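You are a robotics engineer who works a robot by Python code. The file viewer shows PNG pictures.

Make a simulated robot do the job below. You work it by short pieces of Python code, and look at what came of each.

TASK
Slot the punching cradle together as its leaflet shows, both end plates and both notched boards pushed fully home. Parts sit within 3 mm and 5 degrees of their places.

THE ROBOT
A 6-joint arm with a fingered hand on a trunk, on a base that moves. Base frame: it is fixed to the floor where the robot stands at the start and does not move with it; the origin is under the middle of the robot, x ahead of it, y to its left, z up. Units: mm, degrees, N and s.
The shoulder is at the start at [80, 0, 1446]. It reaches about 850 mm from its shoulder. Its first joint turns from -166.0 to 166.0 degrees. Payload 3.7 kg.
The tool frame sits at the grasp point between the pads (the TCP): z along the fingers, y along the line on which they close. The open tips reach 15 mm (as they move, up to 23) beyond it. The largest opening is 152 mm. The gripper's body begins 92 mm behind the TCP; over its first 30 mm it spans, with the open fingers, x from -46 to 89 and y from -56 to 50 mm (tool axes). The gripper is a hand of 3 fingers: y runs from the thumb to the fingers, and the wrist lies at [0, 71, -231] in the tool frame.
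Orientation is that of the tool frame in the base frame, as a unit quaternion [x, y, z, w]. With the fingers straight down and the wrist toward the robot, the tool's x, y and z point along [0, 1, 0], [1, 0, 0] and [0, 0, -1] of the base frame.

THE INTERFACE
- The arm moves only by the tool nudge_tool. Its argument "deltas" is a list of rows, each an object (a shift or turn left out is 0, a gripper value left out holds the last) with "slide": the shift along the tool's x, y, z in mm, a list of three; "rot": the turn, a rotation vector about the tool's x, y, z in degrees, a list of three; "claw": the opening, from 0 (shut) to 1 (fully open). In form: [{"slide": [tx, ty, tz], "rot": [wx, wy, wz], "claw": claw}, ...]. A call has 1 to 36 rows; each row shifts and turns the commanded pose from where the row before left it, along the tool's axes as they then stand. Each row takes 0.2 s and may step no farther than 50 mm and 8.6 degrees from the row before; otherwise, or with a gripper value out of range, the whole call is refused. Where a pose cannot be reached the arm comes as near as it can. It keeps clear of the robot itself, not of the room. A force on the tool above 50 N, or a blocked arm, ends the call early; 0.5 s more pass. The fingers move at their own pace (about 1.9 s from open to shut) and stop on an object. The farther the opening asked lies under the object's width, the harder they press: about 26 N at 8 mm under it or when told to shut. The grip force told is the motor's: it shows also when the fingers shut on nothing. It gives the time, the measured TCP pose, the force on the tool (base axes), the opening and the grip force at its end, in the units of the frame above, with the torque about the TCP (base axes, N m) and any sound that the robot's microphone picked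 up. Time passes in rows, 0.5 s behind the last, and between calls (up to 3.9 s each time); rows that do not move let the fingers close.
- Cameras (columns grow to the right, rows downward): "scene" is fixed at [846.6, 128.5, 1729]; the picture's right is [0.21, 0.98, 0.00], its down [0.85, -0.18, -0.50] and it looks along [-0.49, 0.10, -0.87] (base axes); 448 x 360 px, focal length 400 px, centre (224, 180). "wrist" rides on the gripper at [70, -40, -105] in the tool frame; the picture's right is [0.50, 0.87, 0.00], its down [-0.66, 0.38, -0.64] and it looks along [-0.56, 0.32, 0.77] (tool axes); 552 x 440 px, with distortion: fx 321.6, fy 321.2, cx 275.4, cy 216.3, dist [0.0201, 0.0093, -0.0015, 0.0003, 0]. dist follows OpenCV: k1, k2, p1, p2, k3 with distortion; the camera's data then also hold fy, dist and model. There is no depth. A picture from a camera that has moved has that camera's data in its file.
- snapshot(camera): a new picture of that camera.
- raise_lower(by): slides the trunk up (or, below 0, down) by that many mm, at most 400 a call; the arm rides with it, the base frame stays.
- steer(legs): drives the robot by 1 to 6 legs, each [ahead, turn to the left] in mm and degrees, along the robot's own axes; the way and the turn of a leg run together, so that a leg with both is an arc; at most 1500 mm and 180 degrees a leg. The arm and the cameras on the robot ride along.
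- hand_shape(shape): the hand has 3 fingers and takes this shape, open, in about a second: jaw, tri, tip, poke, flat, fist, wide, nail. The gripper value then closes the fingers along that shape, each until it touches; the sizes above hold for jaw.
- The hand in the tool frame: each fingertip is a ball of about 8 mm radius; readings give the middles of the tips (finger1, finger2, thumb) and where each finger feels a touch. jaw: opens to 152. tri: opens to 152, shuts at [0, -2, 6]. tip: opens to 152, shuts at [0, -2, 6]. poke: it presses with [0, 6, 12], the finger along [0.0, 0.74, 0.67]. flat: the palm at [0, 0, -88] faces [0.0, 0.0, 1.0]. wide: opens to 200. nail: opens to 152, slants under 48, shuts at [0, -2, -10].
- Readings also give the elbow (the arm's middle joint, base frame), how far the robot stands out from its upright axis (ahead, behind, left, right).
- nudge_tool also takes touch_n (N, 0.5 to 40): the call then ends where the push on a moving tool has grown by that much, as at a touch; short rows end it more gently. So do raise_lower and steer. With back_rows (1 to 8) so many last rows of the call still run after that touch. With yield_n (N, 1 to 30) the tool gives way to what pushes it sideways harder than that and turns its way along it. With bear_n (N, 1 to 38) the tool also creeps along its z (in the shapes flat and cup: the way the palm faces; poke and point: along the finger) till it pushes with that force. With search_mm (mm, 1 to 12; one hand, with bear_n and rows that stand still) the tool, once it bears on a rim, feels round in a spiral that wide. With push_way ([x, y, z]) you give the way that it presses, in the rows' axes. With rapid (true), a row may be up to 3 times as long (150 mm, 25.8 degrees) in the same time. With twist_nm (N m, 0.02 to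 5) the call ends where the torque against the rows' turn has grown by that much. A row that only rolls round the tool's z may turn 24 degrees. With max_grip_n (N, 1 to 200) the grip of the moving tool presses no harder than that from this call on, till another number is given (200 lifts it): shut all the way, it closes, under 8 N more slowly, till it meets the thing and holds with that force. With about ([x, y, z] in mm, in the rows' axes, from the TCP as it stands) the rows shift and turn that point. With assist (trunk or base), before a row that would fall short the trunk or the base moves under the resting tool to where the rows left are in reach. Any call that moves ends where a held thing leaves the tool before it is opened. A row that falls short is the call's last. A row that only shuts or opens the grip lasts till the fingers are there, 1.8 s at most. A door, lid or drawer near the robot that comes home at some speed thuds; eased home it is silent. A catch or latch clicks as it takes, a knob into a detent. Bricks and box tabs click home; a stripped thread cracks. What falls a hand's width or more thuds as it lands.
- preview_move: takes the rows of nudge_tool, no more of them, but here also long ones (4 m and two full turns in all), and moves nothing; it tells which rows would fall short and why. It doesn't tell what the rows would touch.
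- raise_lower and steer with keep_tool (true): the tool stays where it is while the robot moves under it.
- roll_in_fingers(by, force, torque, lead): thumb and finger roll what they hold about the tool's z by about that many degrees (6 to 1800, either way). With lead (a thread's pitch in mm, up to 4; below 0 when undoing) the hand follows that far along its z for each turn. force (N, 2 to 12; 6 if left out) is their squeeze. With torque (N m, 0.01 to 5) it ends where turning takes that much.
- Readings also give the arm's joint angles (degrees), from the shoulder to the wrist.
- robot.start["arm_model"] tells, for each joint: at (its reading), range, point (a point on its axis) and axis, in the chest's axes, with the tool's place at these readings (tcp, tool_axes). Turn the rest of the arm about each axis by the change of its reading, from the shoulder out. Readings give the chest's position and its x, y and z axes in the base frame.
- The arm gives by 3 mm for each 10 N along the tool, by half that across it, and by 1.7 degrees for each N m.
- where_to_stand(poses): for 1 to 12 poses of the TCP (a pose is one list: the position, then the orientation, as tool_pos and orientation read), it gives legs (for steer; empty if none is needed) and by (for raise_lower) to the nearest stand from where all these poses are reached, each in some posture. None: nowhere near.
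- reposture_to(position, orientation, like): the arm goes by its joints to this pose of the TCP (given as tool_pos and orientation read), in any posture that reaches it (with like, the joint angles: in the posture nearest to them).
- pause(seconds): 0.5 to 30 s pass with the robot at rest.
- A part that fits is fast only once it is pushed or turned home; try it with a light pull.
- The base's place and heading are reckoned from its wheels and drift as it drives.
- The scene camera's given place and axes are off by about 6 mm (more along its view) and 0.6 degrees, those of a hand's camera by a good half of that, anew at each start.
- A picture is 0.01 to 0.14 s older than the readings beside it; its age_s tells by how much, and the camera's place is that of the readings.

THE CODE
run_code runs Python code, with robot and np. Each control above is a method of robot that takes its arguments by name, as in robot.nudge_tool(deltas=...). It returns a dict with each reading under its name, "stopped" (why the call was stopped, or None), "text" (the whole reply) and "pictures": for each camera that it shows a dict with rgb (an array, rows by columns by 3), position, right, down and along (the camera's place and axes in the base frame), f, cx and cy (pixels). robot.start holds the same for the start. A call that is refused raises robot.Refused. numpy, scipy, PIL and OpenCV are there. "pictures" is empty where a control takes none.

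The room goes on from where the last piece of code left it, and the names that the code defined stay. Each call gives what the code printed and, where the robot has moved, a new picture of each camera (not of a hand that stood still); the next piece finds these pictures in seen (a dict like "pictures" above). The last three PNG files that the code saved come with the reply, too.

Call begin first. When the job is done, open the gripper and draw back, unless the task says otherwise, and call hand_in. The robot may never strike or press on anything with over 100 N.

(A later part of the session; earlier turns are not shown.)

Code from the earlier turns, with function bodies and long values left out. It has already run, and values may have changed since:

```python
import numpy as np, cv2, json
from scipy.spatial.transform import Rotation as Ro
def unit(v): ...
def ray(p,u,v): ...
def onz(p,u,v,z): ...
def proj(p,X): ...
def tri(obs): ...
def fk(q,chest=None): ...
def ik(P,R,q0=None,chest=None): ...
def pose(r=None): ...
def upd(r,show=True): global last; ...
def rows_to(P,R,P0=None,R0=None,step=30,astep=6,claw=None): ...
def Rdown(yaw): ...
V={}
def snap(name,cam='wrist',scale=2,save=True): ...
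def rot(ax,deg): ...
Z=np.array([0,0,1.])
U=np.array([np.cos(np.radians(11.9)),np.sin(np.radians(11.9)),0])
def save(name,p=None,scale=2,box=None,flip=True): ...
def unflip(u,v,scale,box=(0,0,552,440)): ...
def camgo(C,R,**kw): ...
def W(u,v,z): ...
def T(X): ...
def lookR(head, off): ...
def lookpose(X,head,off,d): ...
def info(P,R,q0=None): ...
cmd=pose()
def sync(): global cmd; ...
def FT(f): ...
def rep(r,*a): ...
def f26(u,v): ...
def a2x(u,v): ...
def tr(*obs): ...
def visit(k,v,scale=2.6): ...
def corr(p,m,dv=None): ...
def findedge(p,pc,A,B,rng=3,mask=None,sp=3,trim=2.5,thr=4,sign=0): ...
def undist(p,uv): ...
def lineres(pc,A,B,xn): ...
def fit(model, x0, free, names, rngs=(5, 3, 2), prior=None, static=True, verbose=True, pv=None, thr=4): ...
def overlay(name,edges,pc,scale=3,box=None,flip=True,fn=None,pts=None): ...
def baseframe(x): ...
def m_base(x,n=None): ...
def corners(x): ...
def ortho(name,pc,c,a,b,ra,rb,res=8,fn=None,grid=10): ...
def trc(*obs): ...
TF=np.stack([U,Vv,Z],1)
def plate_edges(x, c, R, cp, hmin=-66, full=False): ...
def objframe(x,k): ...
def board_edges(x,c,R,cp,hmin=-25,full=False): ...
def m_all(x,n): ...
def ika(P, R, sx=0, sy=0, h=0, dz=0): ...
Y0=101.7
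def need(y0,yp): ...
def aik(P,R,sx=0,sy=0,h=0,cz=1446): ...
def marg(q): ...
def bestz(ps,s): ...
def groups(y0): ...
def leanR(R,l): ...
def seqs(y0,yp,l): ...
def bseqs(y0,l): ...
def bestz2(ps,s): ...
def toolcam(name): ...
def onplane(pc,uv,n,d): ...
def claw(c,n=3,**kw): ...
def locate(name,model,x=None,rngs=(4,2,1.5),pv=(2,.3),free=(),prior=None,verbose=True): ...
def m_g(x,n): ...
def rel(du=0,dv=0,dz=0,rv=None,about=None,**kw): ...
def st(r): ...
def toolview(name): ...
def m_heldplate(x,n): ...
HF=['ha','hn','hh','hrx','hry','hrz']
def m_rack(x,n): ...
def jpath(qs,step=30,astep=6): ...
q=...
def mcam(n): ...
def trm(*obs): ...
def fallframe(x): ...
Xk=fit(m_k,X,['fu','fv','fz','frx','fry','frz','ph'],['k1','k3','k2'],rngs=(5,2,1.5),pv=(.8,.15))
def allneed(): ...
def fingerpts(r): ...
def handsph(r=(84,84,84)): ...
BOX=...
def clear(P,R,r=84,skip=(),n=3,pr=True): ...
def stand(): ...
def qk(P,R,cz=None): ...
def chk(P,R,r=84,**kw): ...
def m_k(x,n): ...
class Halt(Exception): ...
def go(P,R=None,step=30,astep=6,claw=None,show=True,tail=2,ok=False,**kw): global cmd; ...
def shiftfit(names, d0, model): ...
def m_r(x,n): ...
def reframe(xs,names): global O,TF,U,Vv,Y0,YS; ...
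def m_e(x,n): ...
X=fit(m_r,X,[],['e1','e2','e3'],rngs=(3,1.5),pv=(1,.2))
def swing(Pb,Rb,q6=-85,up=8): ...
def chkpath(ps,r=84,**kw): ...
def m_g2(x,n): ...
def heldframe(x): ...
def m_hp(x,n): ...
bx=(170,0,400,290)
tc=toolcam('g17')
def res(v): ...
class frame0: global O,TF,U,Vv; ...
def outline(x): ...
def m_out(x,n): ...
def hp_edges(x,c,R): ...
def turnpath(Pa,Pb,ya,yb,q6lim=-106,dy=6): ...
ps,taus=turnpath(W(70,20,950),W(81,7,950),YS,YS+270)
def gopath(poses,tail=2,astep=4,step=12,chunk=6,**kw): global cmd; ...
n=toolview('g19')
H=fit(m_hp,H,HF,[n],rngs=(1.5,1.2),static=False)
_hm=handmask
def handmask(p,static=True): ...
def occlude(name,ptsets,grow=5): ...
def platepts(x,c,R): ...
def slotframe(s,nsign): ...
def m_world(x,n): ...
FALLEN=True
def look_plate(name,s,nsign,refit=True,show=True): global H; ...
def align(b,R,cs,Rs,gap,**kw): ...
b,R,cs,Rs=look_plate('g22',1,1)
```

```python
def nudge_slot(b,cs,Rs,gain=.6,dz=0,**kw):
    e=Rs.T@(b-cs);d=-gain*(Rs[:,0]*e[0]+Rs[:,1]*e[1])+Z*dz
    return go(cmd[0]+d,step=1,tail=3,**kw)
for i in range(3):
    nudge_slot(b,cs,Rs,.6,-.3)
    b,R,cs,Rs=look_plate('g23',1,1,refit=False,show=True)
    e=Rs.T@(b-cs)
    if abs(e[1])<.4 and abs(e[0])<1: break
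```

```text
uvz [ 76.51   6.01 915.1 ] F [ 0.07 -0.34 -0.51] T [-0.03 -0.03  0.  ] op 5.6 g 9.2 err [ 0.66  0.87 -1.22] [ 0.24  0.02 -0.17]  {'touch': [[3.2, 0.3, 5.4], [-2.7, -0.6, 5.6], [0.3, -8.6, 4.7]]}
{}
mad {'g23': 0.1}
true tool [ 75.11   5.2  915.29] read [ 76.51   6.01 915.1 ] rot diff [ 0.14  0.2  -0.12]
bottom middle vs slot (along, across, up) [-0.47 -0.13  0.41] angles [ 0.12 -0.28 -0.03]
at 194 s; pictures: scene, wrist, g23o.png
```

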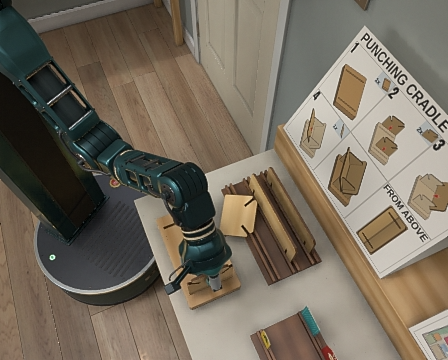

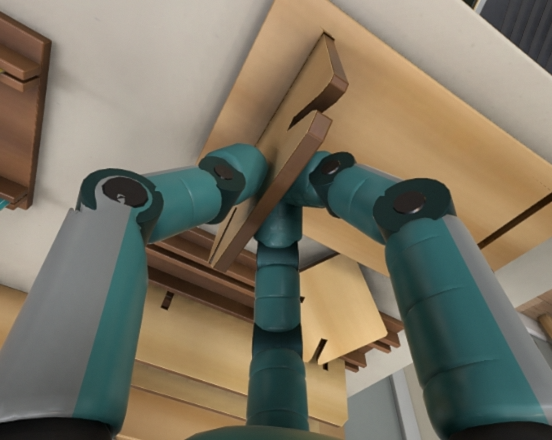

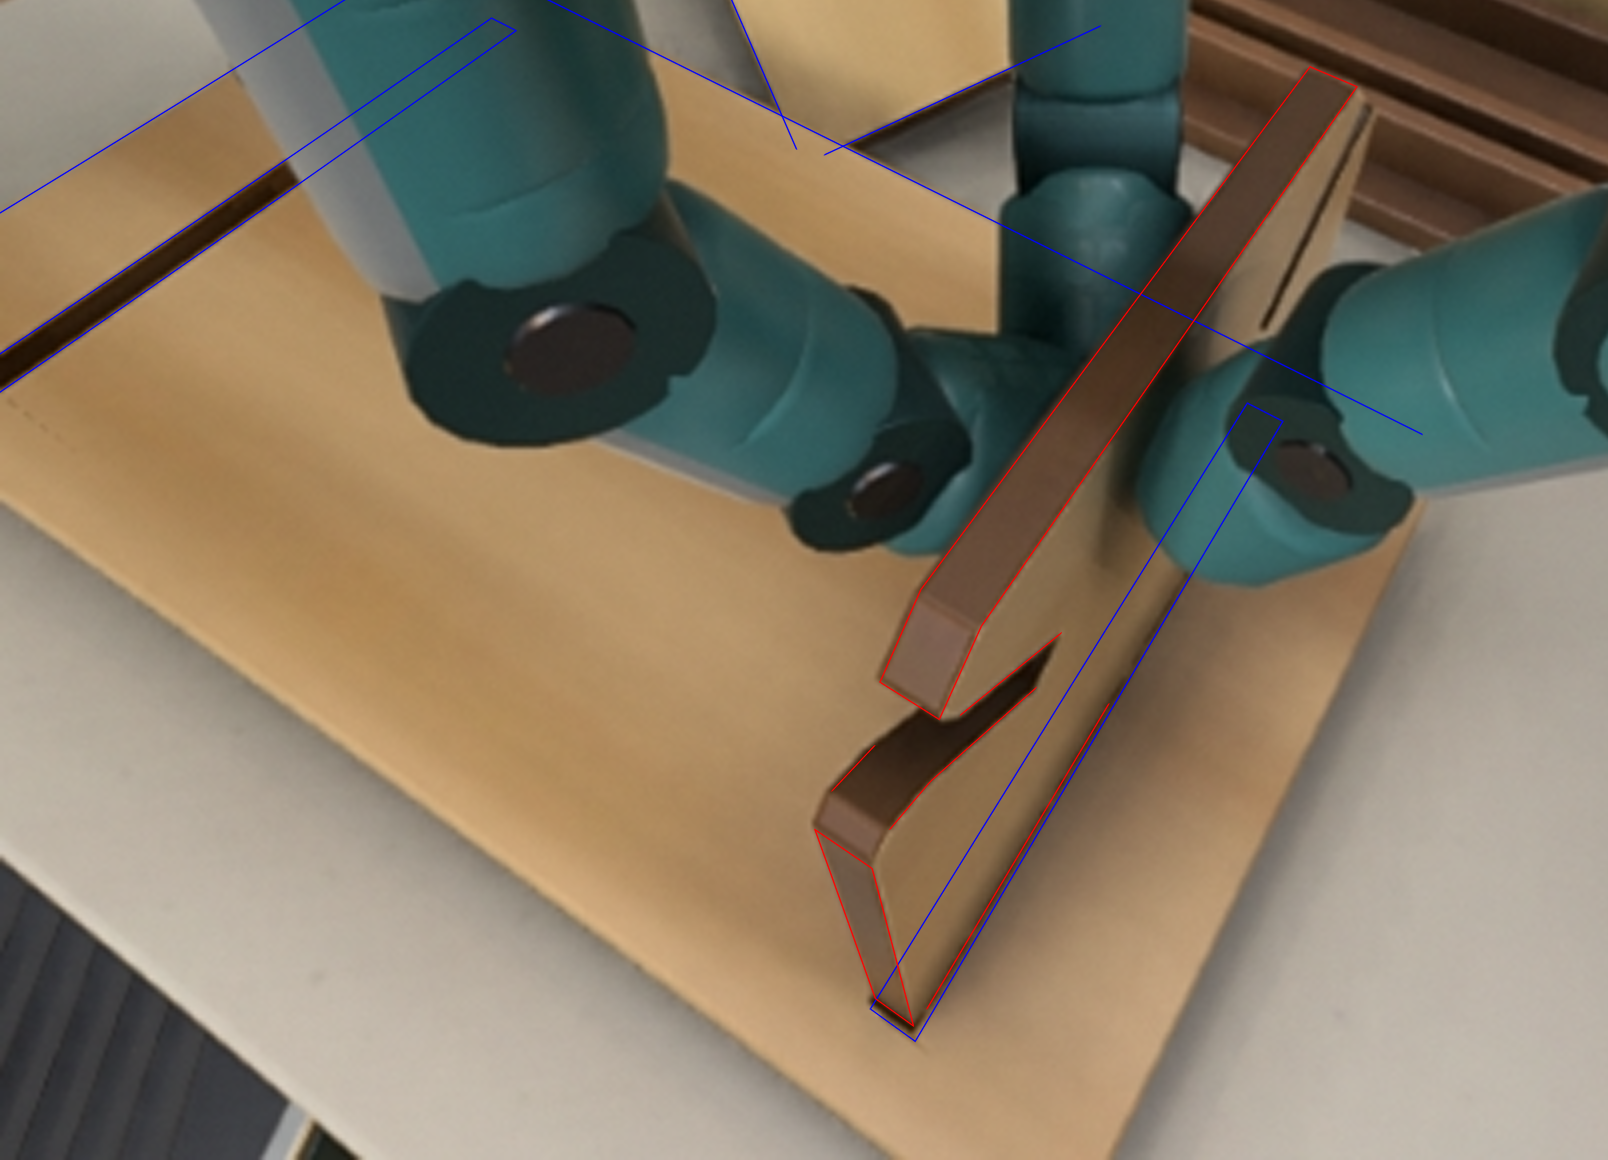

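```python
r=rel(0,0,-4,step=1,tail=3,touch_n=2.5,ok=True)
b,R,cs,Rs=look_plate('g24',1,1,refit=False,show=False)
if not r['stopped']:
    r=rel(0,0,-6,step=1,tail=3,touch_n=3,ok=True)
    b,R,cs,Rs=look_plate('g25',1,1,refit=False,show=True)
```

```text
uvz [ 75.55   5.   912.9 ] F [-0.01  0.37 -0.62] T [ 0.01 -0.    0.05] op 5.6 g 8.8 err [ 1.61  1.87 -3.02] [ 0.24  0.02 -0.17]  {'touch': [[3.3, 0.2, 7.0], [-2.9, -0.3, 5.8], [0.0, -7.8, 6.3]]}
{}
mad {'g24': 0.1}
true tool [ 75.5    4.49 911.31] read [ 75.55   5.   912.9 ] rot diff [ 0.14  0.23 -0.11]
bottom middle vs slot (along, across, up) [ 0.24  0.22 -3.58] angles [ 0.09 -0.28 -0.03]
uvz [ 75.48   6.87 905.8 ] F [ 0.03  0.09 -0.51] T [-0.   -0.01 -0.04] op 5.2 g 8.8 err [ 1.69  0.01 -1.92] [ 0.24  0.02 -0.17]  {'touch': [None, None, [0.7, -7.4, 5.6]]}
{}
mad {'g25': 0.11}
true tool [ 74.55   4.77 904.69] read [ 75.48   6.87 905.8 ] rot diff [ 0.15  0.22 -0.13]
bottom middle vs slot (along, across, up) [ -0.05  -0.71 -10.2 ] angles [ 0.11 -0.26 -0.04]
at 198 s; pictures: scene, wrist, g25o.png
```

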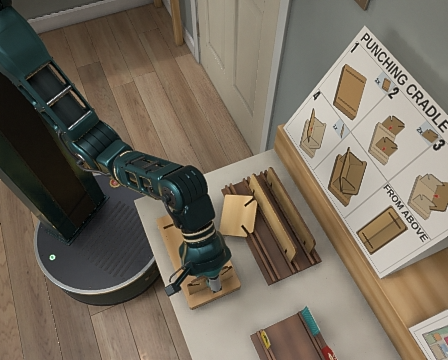

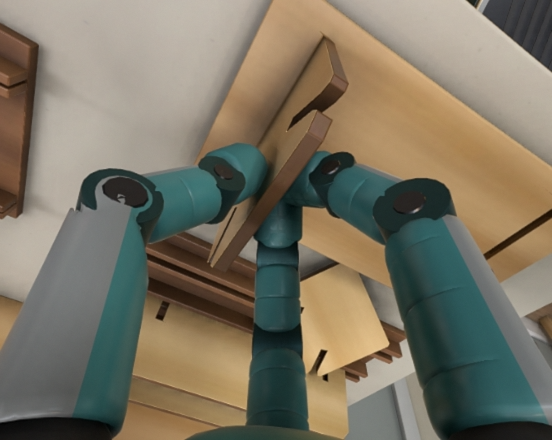

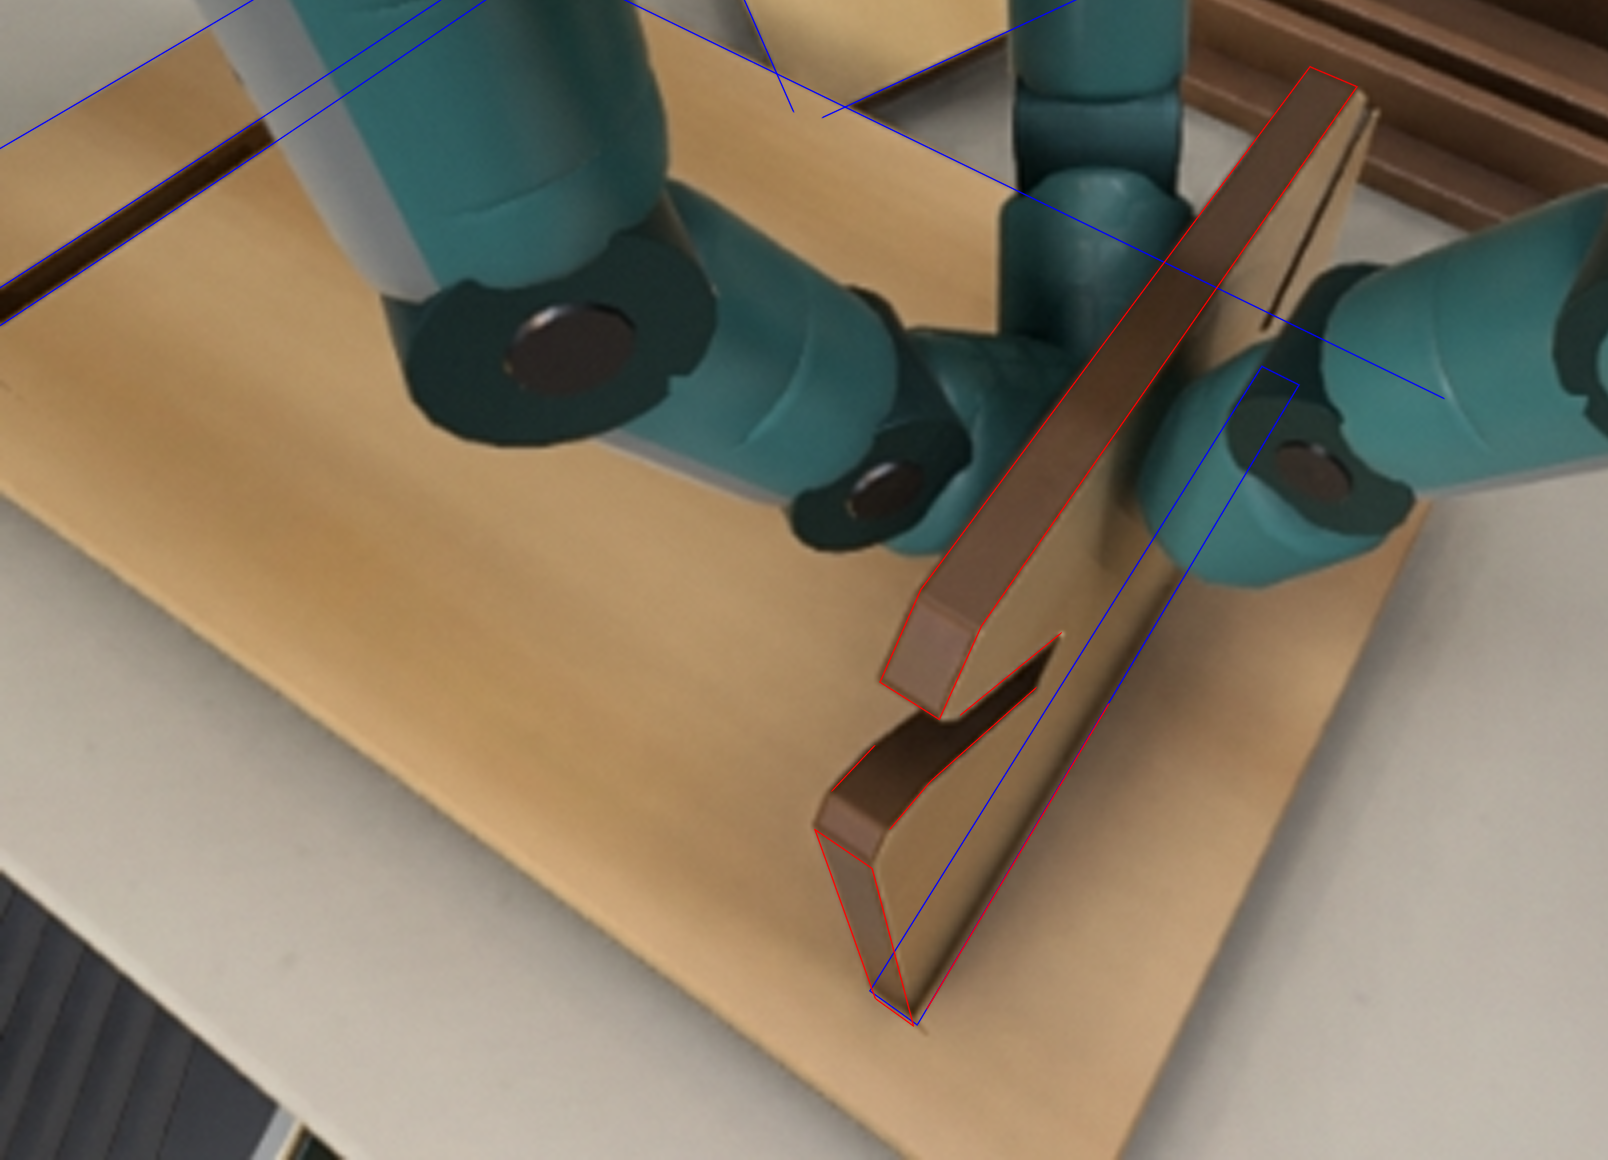

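```python
r=rel(0,0,-10,step=1,tail=0,touch_n=6,ok=True)
b,R,cs,Rs=look_plate('g26',1,1,refit=False,show=True)
print(r['text'])
```

```text
uvz [ 75.84   3.6  901.3 ] F [-0.03  0.31  1.5 ] T [ 0.03 -0.02  0.03] op 5.3 g 9.2 err [ 1.33  3.28 -7.42] [ 0.02  0.29 -0.17] STOP stopped in row 10: the force on the tool changed by as much as was asked; the commanded pose now lies on the row's line, as far along as the tool got {'touch': [None, None, [0.1, -8.8, 6.2]], 'stopped in row 10': "the force on the tool changed by as much as was asked; the commanded pose now lies on the row's line, as far along as the tool got"}
{}
mad {'g26': 0.09}
true tool [ 74.85   4.84 900.57] read [ 75.84   3.6  901.3 ] rot diff [ 0.07  0.05 -0.09]
bottom middle vs slot (along, across, up) [ -0.3    0.15 -14.26] angles [ 0.55 -0.13 -0.  ]
clock: 200.1
tool_pos: [579.5, 160.3, 901.3]
orientation: [0.784, -0.619, 0.025, -0.031]
wrist_force: [-0.1, 0.3, 1.5]
ft_torque: [0.03, -0.01, 0.03]
opening: 5.3
grip_force: 9.2
shape: jaw
fingertips: [[5.7, 4.2, 4.6], [-6.6, 3.1, 4.7], [0.2, -13.7, 7.7]]
touch: [-, -, [0.1, -8.8, 6.2]]
joint angles: [6.5, 28.6, 0.0, 88.5, -20.4, -77.1, -153.9]
elbow: [308.8, -26.8, 1038.6]
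joints allow a turn about the tool's z of: [90.0, -10.0]
trunk travel left (down, up): [-680.0, 160.0]
robot x, y, heading: [113.2, -218.3, 48.9]
stands out: [645.0, 268.0, 304.0, 304.0]
chest position: [111.1, -217.3, 1318.0]
chest axes: [[0.6592, 0.752, 0.0003], [-0.752, 0.6592, 0.0], [-0.0002, -0.0002, 1.0]]
stopped in row 10: the force on the tool changed by as much as was asked; the commanded pose now lies on the row's line, as far along as the tool got
at 200 s; pictures: scene, wrist, g26o.png
```

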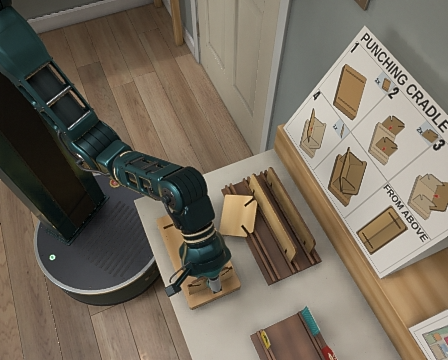

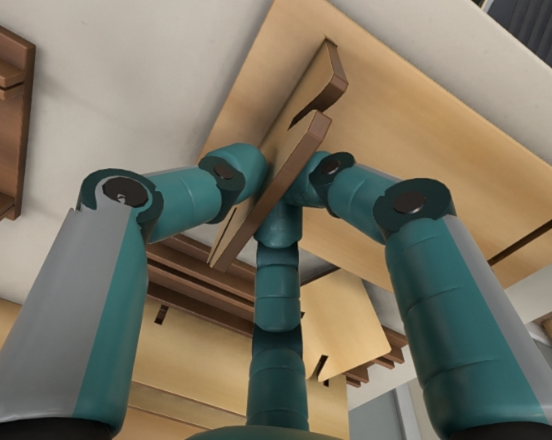

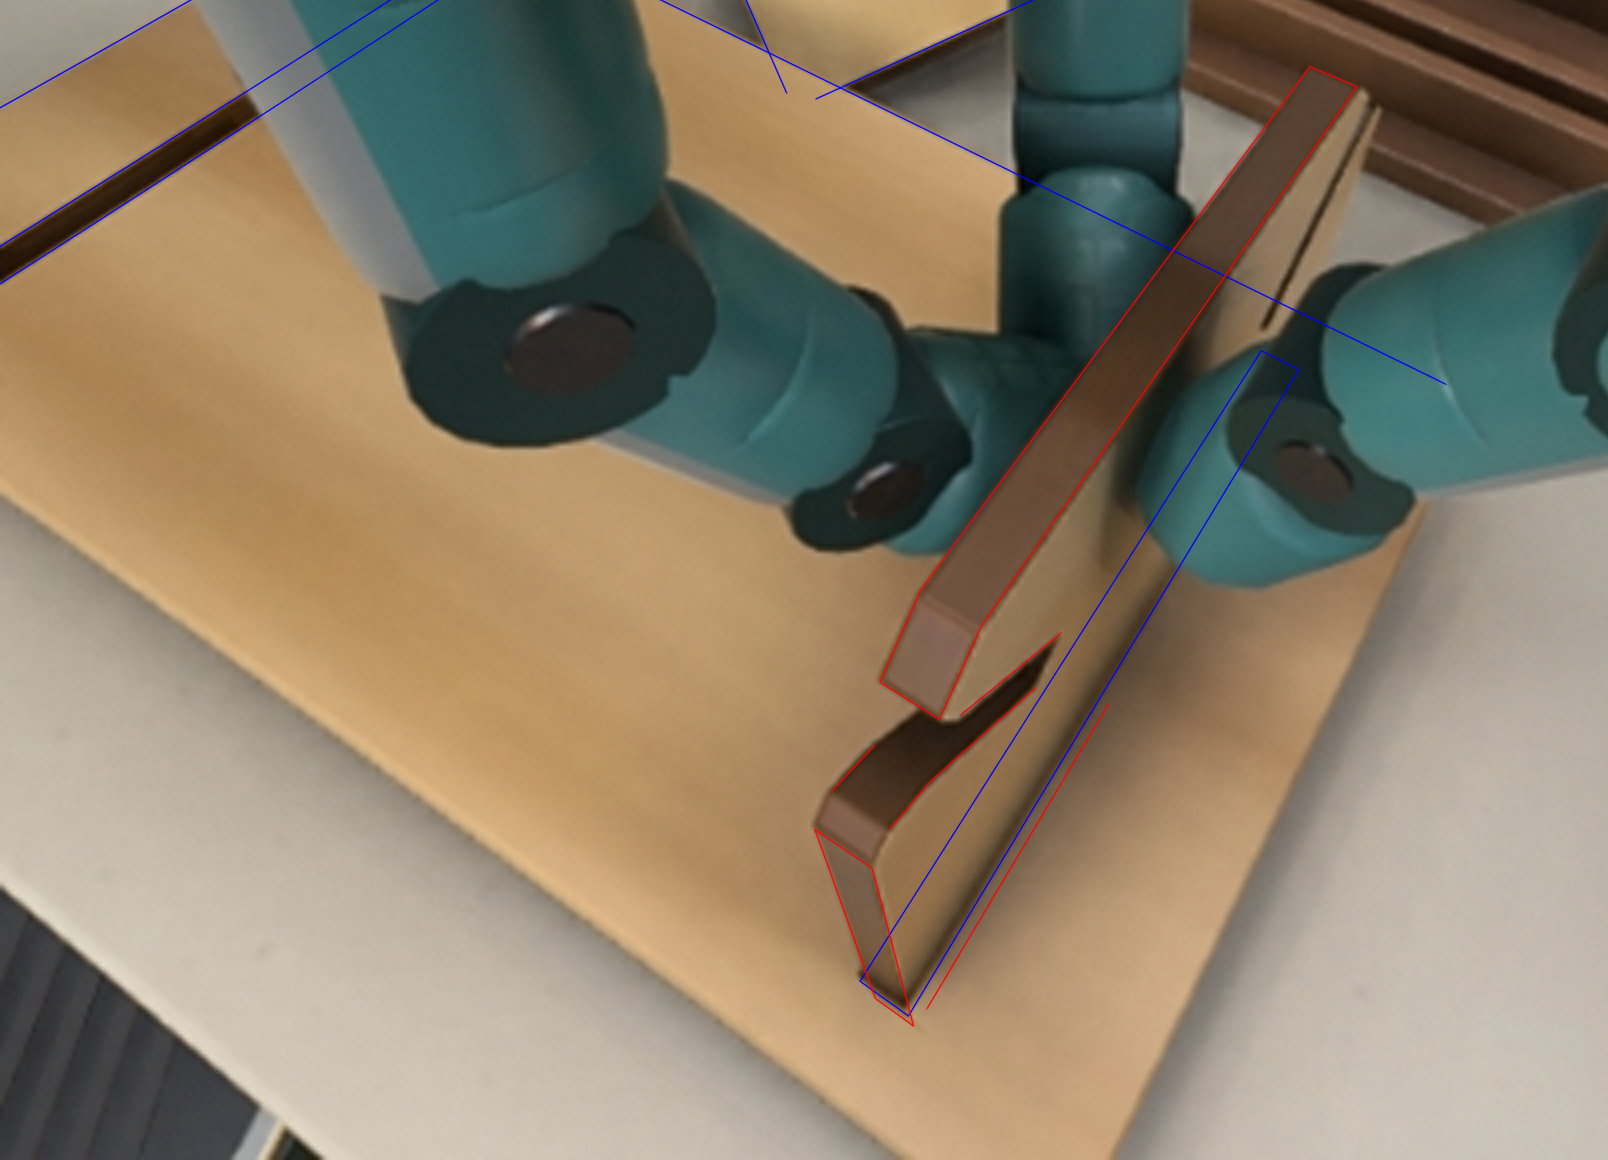

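```python
with frame0():
    xk2=fit(m_base,Xk,[],['k2','k1'],rngs=(2,1.5),pv=(2,.4))
    c,Rb=baseframe(xk2)
    for nm in ('k2','k1'):
        pc=fit.cam(xk2,nm)
        ortho(nm,pc,c+Rb@np.array([-X['S']/2,X['sl']/2,0]),Rb[:,0],Z,(-12,12),(-26,4),res=25,grid=2,fn='o'+nm)
claw(.17,4)
r=rel(0,0,40,step=8,tail=2)
```

```text
{}
mad {'k2': 0.08, 'k1': 0.19}
0.17 op 26.5 g 0.0 [[18.2, 10.3, 6.0], [-17.6, 9.2, 5.9], [-0.4, -21.7, 6.1]] r [20.91 19.86 21.7 ] F [-0.02 -0.09  0.59] None {}
uvz [ 74.53   5.45 940.9 ] F [ 0.17  0.01 -0.08] T [0.01 0.03 0.01] op 26.6 g 0.1 err [ 1.31 -1.85  0.4 ] [-0.29 -0.38 -0.08]
at 204 s; pictures: scene, wrist, ok2.png, ok1.png
```

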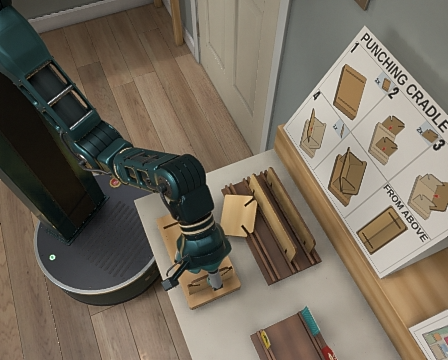

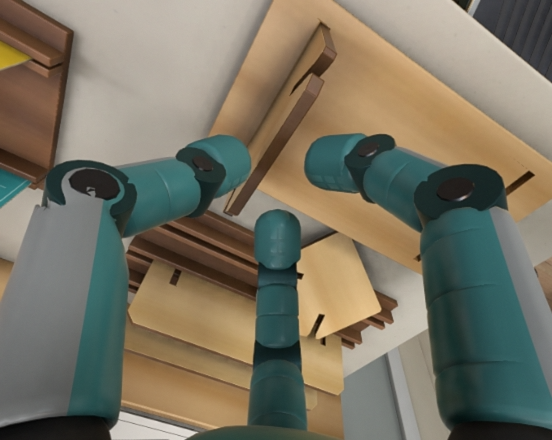

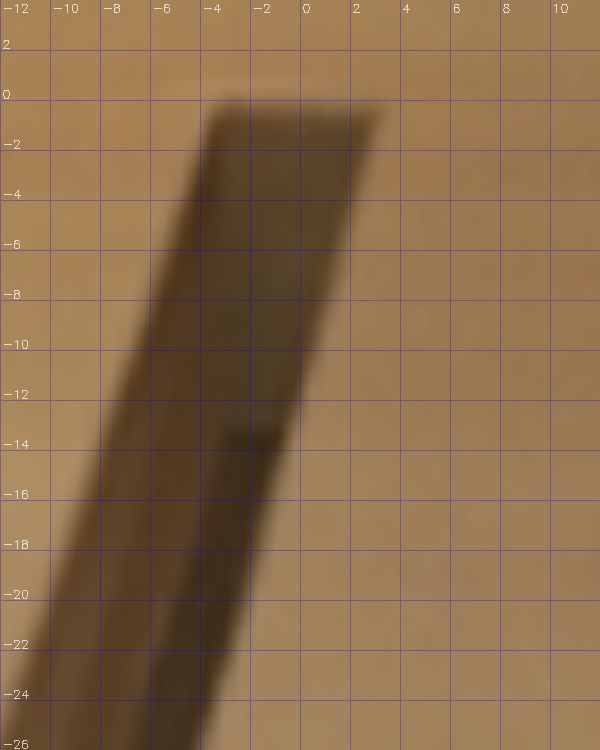

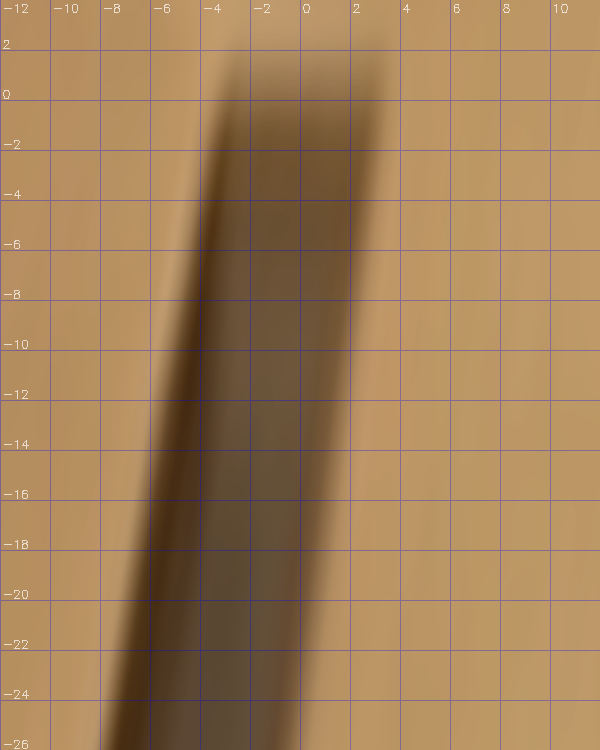

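```python
claw(0,3,max_grip_n=20)
P,R=cmd
go(W(81.5+3+.5,7,936),Rdown(Y0+90),step=5)
r=rel(0,0,-14,step=2,tail=0,touch_n=3,ok=True)
z0=r['tool_pos'][2]
for i in range(3):
    r=rel(0,0,-2,step=1,tail=3,ok=True,touch_n=15)
    if r['wrist_force'][2]>14: break
print([l for l in r['text'].split('\n') if 'sound' in l or 'click' in l]);st(r)
r=rel(0,0,30,step=6)
```

```text
0 op 0.2 g 19.8 [[5.9, 3.2, 7.5], [-5.6, 3.6, 5.8], [0.0, -6.2, 7.2]] r [6.71 6.66 6.2 ] F [-0.04  0.02 -0.01] None {}
uvz [ 84.86   7.83 935.7 ] F [ 0.33  0.12 -0.52] T [0.03 0.   0.  ] op 0.2 g 20.3 err [ 0.14 -0.83  0.3 ] [-0.2  -0.3   0.19]  
uvz [ 84.31   8.99 929.5 ] F [-0.64  0.77  0.  ] T [-0.01 -0.01  0.05] op 0.2 g 19.5 err [ 0.69 -1.99 -7.5 ] [-0.18 -0.14  0.19] STOP stopped in row 5: the force on the tool changed by as much as was asked; the commanded pose now lies on the row's line, as far along as the tool got {'stopped in row 5': "the force on the tool changed by as much as was asked; the commanded pose now lies on the row's line, as far along as the tool got"}
uvz [ 84.41   8.97 929.3 ] F [-0.38 -0.09  3.98] T [-0.01 -0.02  0.02] op 0.2 g 19.7 err [-0.1   0.02 -1.8 ] [ 0.07 -0.09 -0.25]  
uvz [ 84.07   8.84 929.  ] F [-0.29 -0.68  6.89] T [-0.02  0.05  0.01] op 0.2 g 19.8 err [ 0.24  0.15 -3.5 ] [-0.    0.   -0.25]  
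uvz [ 85.45   8.62 929.9 ] F [-0.4  -0.39 10.37] T [-0.04  0.04  0.  ] op 0.2 g 20.2 err [-1.14  0.37 -6.4 ] [-0.05  0.25 -0.16]  
[]
   tips [[5.3, 2.7, 6.5], [-5.6, 3.6, 5.8], [0.0, -6.2, 7.2]] None
uvz [ 83.94   7.85 953.4 ] F [-0.14  0.03  0.65] T [-0.01  0.   -0.01] op 0.2 g 19.8 err [0.37 1.14 0.1 ] [ 0.09  0.07 -0.16]
at 213 s; pictures: scene, wrist
```

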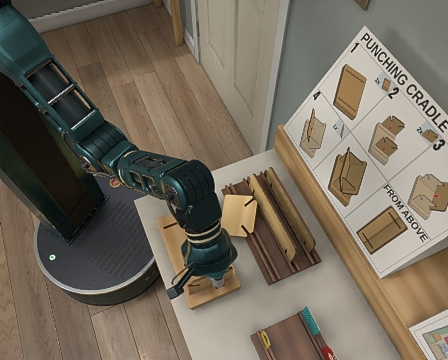

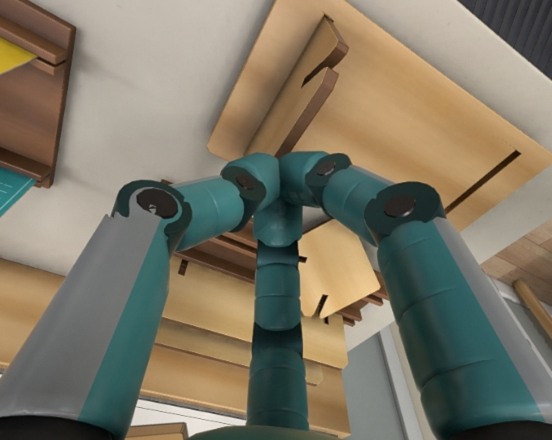

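```python
del BOX['p2'];BOX['pf']=(78.5,84.5,-44.5,57.5,842,914)
cF,RF=fallframe(X)      # plate frame: a, n (down through the plate), h
def twogrip(c,R,third,phi=28,hc=-44.5,dn=0):
    a,nn,h=R.T
    z=np.cos(np.radians(phi))*nn-np.sin(np.radians(phi))*h
    t=-(np.cos(np.radians(phi))*h+np.sin(np.radians(phi))*nn)    # towards the third finger
    d={'f1':unit([.866,.5,0]),'f2':unit([-.866,.5,0]),'th':np.array([0,-1.,0])}[third]
    Rw=np.stack([t,np.cross(z,t),z],1)@np.stack([d,np.cross(Z,d),Z],1).T
    return c+h*hc+nn*dn+t*34-z*6,Rw
def flat(u,v,up):
    # plate flat on the base, its COM at (u,v), top pointing to heading 'up' (from U)
    h=rot(Z,up)@U;nn=-Z;R=np.stack([np.cross(nn,h),nn,h],1);return W(u,v,845.3)+h*44.5,R
print('stand uv',T([*stand()[:2],0]))
for third in ('f1','f2'):
    P,R=twogrip(cF,RF,third);print(third,end=' ');chk(P,R,74,n=4)
    for up in (0,-20,-45,-90,180):
        P,R=twogrip(*flat(-10,-38,up),third);print('  ',up,[None if (q:=qk(P,R,cz)) is None else (q[3:].round(),round(marg(q))) for cz in (1318,1400)])
```

```text
stand uv [-465.94 -256.73    0.  ]
f1 q [ -10.   32.    0.   76.  -21.  -93. -138.] m 22 clear [(0.9, 'table', 'th'), (10.9, 'r1', 'f2'), (12.4, 'd1', 'f2'), (13.4, 'base', 'f1')]
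   0 [(array([  64.,  -32., -119., -112.]), -4), (array([  42.,  -28., -102., -101.]), 8)]
   -20 [(array([  61.,  -25., -126.,  -94.]), -11), (array([  37.,  -21., -106.,  -85.]), 6)]
   -45 [(array([  62.,  -12., -133.,  -68.]), -18), (array([  39.,  -10., -113.,  -64.]), 2)]
   -90 [(array([  75.,   19., -137.,  -13.]), -22), (array([  58.,   15., -120.,  -20.]), -5)]
   180 [(array([ 105.,   31., -100.,   80.]), 15), (array([ 91.,  30., -85.,  71.]), 30)]
f2 q [   4.   40.    0.   56.   46. -103.  108.] m 12 clear [(0.9, 'table', 'f1'), (10.9, 'r1', 'th'), (12.4, 'd1', 'th'), (13.4, 'base', 'f2')]
   0 [(array([  80.,   35., -102.,  152.]), 13), (array([ 63.,  34., -88., 142.]), 19)]
   -20 [(array([ 88.,  31., -95., 169.]), 3), (array([ 72.,  31., -80., 161.]), 11)]
   -45 [(array([  97.,   21.,  -88., -168.]), 4), (array([  82.,   22.,  -72., -174.]), -2)]
   -90 [(array([ 107.,   -7.,  -85., -123.]), 30), (array([  93.,   -8.,  -68., -120.]), 34)]
   180 [(array([  92.,  -37., -124.,  -36.]), -9), (array([  77.,  -32., -110.,  -25.]), 5)]
at 213 s; pictures: none, as the robot has not moved
```

```python
def twogrip(c,R,third,phi,hL,hR,dn=0):
    a,nn,h=R.T
    L=c-a*59+h*hL+nn*dn;Rr=c+a*59+h*hR+nn*dn;e=unit(Rr-L);hh=np.cross(e,nn);r=np.linalg.norm(Rr-L)/2/.866
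    z=np.cos(np.radians(phi))*nn-np.sin(np.radians(phi))*hh
    t=-(np.cos(np.radians(phi))*hh+np.sin(np.radians(phi))*nn)
    d={'f1':unit([.866,.5,0]),'f2':unit([-.866,.5,0]),'th':np.array([0,-1.,0])}[third]
    Rw=np.stack([t,np.cross(z,t),z],1)@np.stack([d,np.cross(Z,d),Z],1).T
    return (L+Rr)/2+t*r/2-z*6,Rw,r
def upright(u,depth,lean=0):
    R=rot(U,-lean)@TF;return W(u,146.3,841-depth)+R[:,2]*X['ph'],R
BOX['d1']=(-113,108,198,204,870,902.5);BOX['d1b']=(-113,108,194,204,824,870)
for phi in (35,40,45,50):
    for hL,hR in ((-38,-38),(-44,-30),(-47,-24),(-42,-22)):
        P,R,r=twogrip(cF,RF,'f1',phi,hL,hR,-1);print(phi,hL,hR,end=' pick ');chk(P,R,r+5,n=3)
        P,R,r=twogrip(*upright(-40,10),'f1',phi,hL,hR,-1);print('      put ',end='');chk(P,R,(6,r,r),n=2)
```

```text
35 -38 -38 pick q [ -10.   39.    0.   63.  -22.  -94. -140.] m 19 clear [(3.6, 'table', 'th'), (8.0, 'd1b', 'f2'), (9.5, 'd1', 'f2')]
      put q [ 13.   4.   0.  88.  69. -35. 155.] m 15 clear [(-11.5, 'base', 'f1'), (5.7, 'table', 'f1')]
35 -44 -30 pick q [ -11.   38.    0.   66.  -22.  -92. -145.] m 21 clear [(6.0, 'table', 'th'), (10.6, 'r1', 'f2'), (10.8, 'ledge', 'th')]
      put q [ 13.   3.   0.  88.  77. -33. 142.] m 13 clear [(-11.5, 'base', 'f1'), (6.8, 'table', 'f1')]
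35 -47 -24 pick q [ -12.   37.    0.   68.  -23.  -90. -148.] m 22 clear [(7.7, 'table', 'th'), (8.0, 'ledge', 'th'), (8.3, 'r1', 'f2')]
      put q [ 12.   2.   0.  88.  83. -32. 133.] m 12 clear [(-10.1, 'base', 'f1'), (8.4, 'table', 'f1')]
35 -42 -22 pick q [ -12.   38.    0.   66.  -23.  -90. -147.] m 21 clear [(7.4, 'ledge', 'th'), (8.2, 'table', 'th'), (9.6, 'r1', 'th')]
      put q [ 12.   2.   0.  89.  79. -32. 138.] m 12 clear [(-6.6, 'base', 'f1'), (10.3, 'r1', 'f1')]
40 -38 -38 pick q [ -11.   44.    0.   53.  -23.  -93. -140.] m 14 clear [(3.4, 'table', 'th'), (6.0, 'd1', 'f2'), (6.1, 'd1b', 'f2')]
      put q [ 12.   5.   0.  92.  56. -37. 165.] m 7 clear [(-6.9, 'base', 'f1'), (9.9, 'table', 'f1')]
40 -44 -30 pick q [ -12.   42.    0.   57.  -24.  -92. -145.] m 16 clear [(5.8, 'table', 'th'), (8.5, 'd1', 'f2'), (9.4, 'd1b', 'f2')]
      put q [ 11.   3.   0.  92.  62. -33. 154.] m 13 clear [(-5.9, 'base', 'f1'), (11.0, 'table', 'f1')]
40 -47 -24 pick q [ -13.   41.    0.   60.  -24.  -91. -149.] m 17 clear [(7.5, 'table', 'th'), (7.9, 'ledge', 'th'), (8.1, 'r1', 'f2')]
      put q [ 11.   2.   0.  93.  67. -31. 146.] m 11 clear [(-4.4, 'base', 'f1'), (12.2, 'r1', 'f1')]
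40 -42 -22 pick q [ -12.   42.    0.   57.  -24.  -90. -147.] m 16 clear [(6.7, 'd1', 'f2'), (7.3, 'ledge', 'th'), (8.0, 'table', 'th')]
      put q [ 11.   2.   0.  93.  64. -32. 151.] m 12 clear [(-0.9, 'base', 'f1'), (13.8, 'r1', 'f1')]
45 -38 -38 pick q [ -11.   51.    0.   39.  -23.  -91. -139.] m 7 clear [(1.8, 'd1', 'f2'), (3.2, 'table', 'th'), (4.2, 'd1b', 'f2')]
      put q [ 10.   5.   0.  95.  45. -41. 173.] m -1 clear [(-0.8, 'base', 'f1'), (14.1, 'r1', 'f1')]
45 -44 -30 pick q [ -13.   48.    0.   45.  -25.  -90. -145.] m 10 clear [(4.2, 'd1', 'f2'), (5.6, 'table', 'th'), (7.5, 'd1b', 'f2')]
      put q [  9.   3.   0.  96.  48. -35. 165.] m 7 clear [(-0.0, 'base', 'f1'), (14.7, 'r1', 'f1')]
45 -47 -24 pick q [ -13.   46.    0.   49.  -26.  -90. -148.] m 12 clear [(5.7, 'd1', 'f2'), (7.3, 'table', 'th'), (7.8, 'ledge', 'th')]
      put q [  9.   2.   0.  97.  51. -32. 159.] m 12 clear [(1.3, 'base', 'f1'), (15.6, 'r1', 'f1')]
45 -42 -22 pick q [ -13.   48.    0.   46.  -26.  -89. -147.] m 10 clear [(2.2, 'd1', 'f2'), (6.1, 'd1b', 'f2'), (7.2, 'ledge', 'th')]
      put q [  9.   2.   0.  97.  49. -34. 162.] m 10 clear [(4.6, 'base', 'f1'), (17.3, 'r1', 'f1')]
50 -38 -38 pick q None m -99 clear [(-2.1, 'd1', 'f2'), (2.3, 'd1b', 'f2'), (3.0, 'table', 'th')]
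      put q [  9.   6.   0.  98.  36. -45. 179.] m -7 clear [(4.5, 'base', 'f1'), (17.3, 'r1', 'f1')]
50 -44 -30 pick q [ -13.   57.    0.   24.  -26.  -84. -142.] m -0 clear [(0.3, 'd1', 'f2'), (5.4, 'table', 'th'), (5.6, 'd1b', 'f2')]
      put q [  8.   4.   0.  99.  37. -39. 174.] m -2 clear [(5.5, 'base', 'f1'), (17.9, 'r1', 'f1')]
50 -47 -24 pick q [ -14.   53.    0.   33.  -28.  -86. -146.] m 4 clear [(1.6, 'd1', 'f2'), (7.2, 'table', 'th'), (7.4, 'r1', 'th')]
      put q [  7.   2.   0. 100.  38. -35. 170.] m 2 clear [(6.6, 'base', 'f1'), (18.9, 'r1', 'f1')]
50 -42 -22 pick q [ -14.   57.    0.   25.  -27.  -83. -144.] m 0 clear [(-2.0, 'd1', 'f2'), (4.2, 'd1b', 'f2'), (6.4, 'r1', 'th')]
      put q [  7.   3.   0. 101.  37. -37. 172.] m 0 clear [(9.8, 'base', 'f1'), (20.7, 'r1', 'f1')]
at 213 s; pictures: none, as the robot has not moved
```

```python
def inslot(depth):
    cs,Rs=slotframe(-1,1);return cs+Z*(X['ph']-depth),Rs
for phi,hL,hR in ((38,-42,-26),(42,-44,-26),(45,-45,-24)):
    P,R,r=twogrip(cF,RF,'f1',phi,hL,hR,-1);print(phi,hL,hR,round(r,1),end=' pick ');chk(P,R,r+5,n=3)
    for d,ph2,r3 in ((-20,phi,6),(8,phi,6),(8,60,6),(13.5,75,r+5),(13.5,85,r+5)):
        P,R,r=twogrip(*inslot(d),'f1',ph2,hL,hR,-1);print('      put',d,ph2,end=' ');chk(P,R,(r3,r,r),n=2)
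```

```text
38 -42 -26 68.8 pick q [ -12.   41.    0.   61.  -23.  -91. -146.] m 18 clear [(7.0, 'table', 'th'), (8.7, 'd1', 'f2'), (8.8, 'ledge', 'th')]
      put -20 38 q [ -39.    1.    0.  100.  -86. -111.  -61.] m 4 clear [(27.0, 'base', 'f1'), (43.8, 'table', 'f1')]
      put 8 38 q [ -39.    1.    0.   94.  -83. -111.  -54.] m 4 clear [(0.9, 'base', 'f1'), (15.8, 'table', 'f1')]
      put 8 60 q [ -31.    6.    0.  105.  -71. -116.  -79.] m -1 clear [(14.9, 'base', 'f1'), (36.2, 'table', 'f1')]
      put 13.5 75 q [ -24.   13.    0.  104.  -63. -121.  -92.] m -6 clear [(20.7, 'base', 'f2'), (23.0, 'table', 'f1')]
      put 13.5 85 q [ -19.   17.    0.  101.  -58. -126.  -99.] m -11 clear [(20.7, 'base', 'f2'), (41.4, 'table', 'f1')]
42 -44 -26 68.9 pick q [ -13.   44.    0.   54.  -25.  -91. -147.] m 14 clear [(6.4, 'd1', 'f2'), (6.8, 'table', 'th'), (8.6, 'd1b', 'f2')]
      put -20 42 q [ -38.    2.    0.  102.  -84. -112.  -66.] m 3 clear [(29.7, 'base', 'f1'), (46.3, 'table', 'f1')]
      put 8 42 q [ -38.    2.    0.   96.  -81. -111.  -59.] m 4 clear [(2.6, 'base', 'f1'), (18.3, 'table', 'f1')]
      put 8 60 q [ -31.    7.    0.  104.  -72. -116.  -79.] m -1 clear [(14.0, 'base', 'f1'), (35.2, 'table', 'f1')]
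      put 13.5 75 q [ -24.   13.    0.  103.  -64. -121.  -92.] m -6 clear [(18.7, 'base', 'f2'), (22.0, 'table', 'f1')]
      put 13.5 85 q [ -19.   18.    0.  100.  -59. -126.  -99.] m -11 clear [(18.7, 'base', 'f2'), (40.4, 'table', 'f1')]
45 -45 -24 69.2 pick q [ -13.   47.    0.   48.  -26.  -90. -147.] m 11 clear [(4.3, 'd1', 'f2'), (7.3, 'table', 'th'), (7.8, 'ledge', 'th')]
      put -20 45 q [ -37.    3.    0.  103.  -83. -113.  -70.] m 2 clear [(32.5, 'base', 'f1'), (49.5, 'table', 'f1')]
      put 8 45 q [ -37.    3.    0.   97.  -81. -112.  -64.] m 3 clear [(5.1, 'base', 'f1'), (21.5, 'table', 'f1')]
      put 8 60 q [ -31.    7.    0.  103.  -73. -116.  -80.] m -1 clear [(14.5, 'base', 'f1'), (35.7, 'table', 'f1')]
      put 13.5 75 q [ -24.   13.    0.  102.  -65. -122.  -92.] m -7 clear [(17.7, 'base', 'f2'), (22.5, 'table', 'f1')]
      put 13.5 85 q [ -20.   18.    0.   99.  -60. -126.  -99.] m -11 clear [(17.7, 'base', 'f2'), (39.7, 'table', 'f2')]
at 213 s; pictures: none, as the robot has not moved
```

```python
PHI,HL,HR=42,-44,-26
for cz in (1400,1440,1470):
    print(cz,[qk(*twogrip(*inslot(d),'f1',p,HL,HR)[:2],cz)[3:].round() for d,p in ((-30,42),(8,42),(13,72))])
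Pg,Rg,rg=twogrip(cF,RF,'f1',PHI,HL,HR,.3)
for dz in (120,80,45,20,0): chk(Pg+Z*dz,Rg,74)
go(W(60,10,1000),step=15)
claw(.87,3)
P1=Pg+Z*130
mid=rows_to(P1,Rg,*cmd);print(robot.preview_move(deltas=mid)['text'])
```

```text
1400 [array([  86.,  -78., -109.,  -50.]), array([  76.,  -75., -107.,  -41.]), array([  89.,  -58., -112.,  -73.])]
1440 [array([  75.,  -75., -107.,  -40.]), array([  62.,  -72., -104.,  -30.]), array([  79.,  -55., -107.,  -65.])]
1470 [array([  65.,  -73., -105.,  -32.]), array([  49.,  -70., -101.,  -21.]), array([  71.,  -54., -103.,  -59.])]
q [ -13.   49.    0.   70.  -26. -110. -156.] m 5 clear [(68.4, 'd1', 'f2'), (84.7, 'pf', 'th'), (94.5, 'd2', 'f2')]
q [ -13.   46.    0.   66.  -25. -104. -153.] m 11 clear [(34.4, 'd1', 'f2'), (60.0, 'd1b', 'f2'), (68.6, 'r1', 'th')]
q [ -13.   45.    0.   61.  -25.  -99. -150.] m 16 clear [(17.1, 'd1', 'f2'), (29.9, 'd1b', 'f2'), (36.4, 'r1', 'th')]
q [ -13.   44.    0.   57.  -25.  -94. -148.] m 16 clear [(9.4, 'd1', 'f2'), (16.6, 'd1b', 'f2'), (18.1, 'r1', 'th')]
q [ -13.   44.    0.   53.  -25.  -91. -146.] m 14 clear [(5.6, 'table', 'th'), (5.8, 'd1', 'f2'), (7.6, 'ledge', 'th')]
uvz [  62.16    9.21 1000.8 ] F [-0.21  0.05  0.18] T [ 0.02 -0.05  0.03] op 0.2 g 19.9 err [-2.16  0.79 -0.8 ] [ 0.09  0.07 -0.16]  
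0.87 op 131.7 g 0.1 [[64.8, 36.4, 5.5], [-63.8, 37.5, 6.3], [0.3, -73.7, 6.6]] r [74.32 74.   73.7 ] F [-0.14 -0.02 -0.07] None {}
every row is in reach
fingertips at the last pose, as now bent (base frame): [[422.0, 167.0, 1020.0], [373.0, 279.0, 984.0], [497.0, 254.0, 964.0]]
at 216 s; pictures: scene, wrist
```

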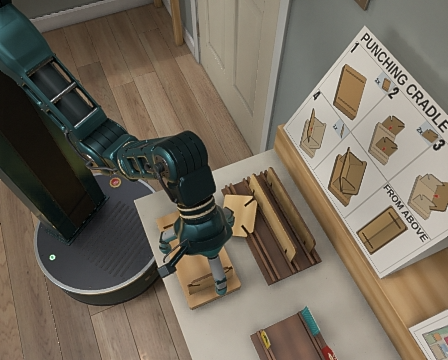

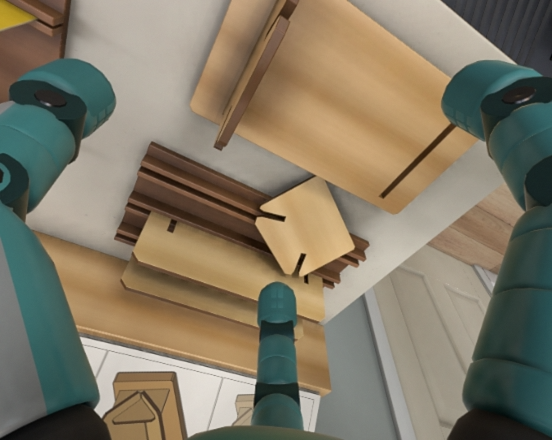

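```python
go(Pg+Z*120,Rg,step=20)
go(Pg+Z*45,Rg,step=10,touch_n=3,tail=3)
def m_f(x,n):
    cp=V[n]['position'];return [a for a in plate_edges(x,*fallframe(x),cp,hmin=-80,full=True) if a[2]!='topback']
def m_fb(x,n): return m_f(x,n)+m_base(x,n)
def look_fallen(name):
    snap(name,save=False)
    x,pc,Pt,Rt=locate(name,m_fb,rngs=(6,3,1.5),pv=(3,.4),free=['fu','fv','frz'])
    overlay(name,m_fb(x,name),pc,scale=2)
    c,R=fallframe(x);P,Rr,r=twogrip(c,R,'f1',PHI,HL,HR,.3)
    print('to go',(P-Pt)@TF,np.degrees(Ro.from_matrix(Rr@Rt.T).as_rotvec())@TF)
    return P-Pt,Rr@Rt.T
d,Q=look_fallen('m1')
```

```text
uvz [-50.42 110.   983.4 ] F [-0.01  0.19 -0.07] T [ 0.04 -0.01 -0.02] op 131.7 g 0.0 err [-0.01  2.07  1.14] [ 0.2  -0.21 -0.22]  
uvz [-50.59 110.14 909.8 ] F [-0.27  0.04 -0.14] T [ 0.01 -0.02 -0.03] op 131.7 g 0.0 err [ 0.16  1.93 -0.26] [ 0.01 -0.23 -0.36]  
{'fu': '-21.30±0.30', 'fv': '166.29±0.22', 'frz': '0.67±0.15'}
mad {'m1': 0.08}
true tool [-49.68 109.78 909.85] read [-50.59 110.14 909.8 ] rot diff [-0.02 -0.21 -0.11]
to go [ -1.1    2.05 -45.31] [ 0.03 -0.02 -0.21]
at 222 s; pictures: scene, wrist, m1o.png
```

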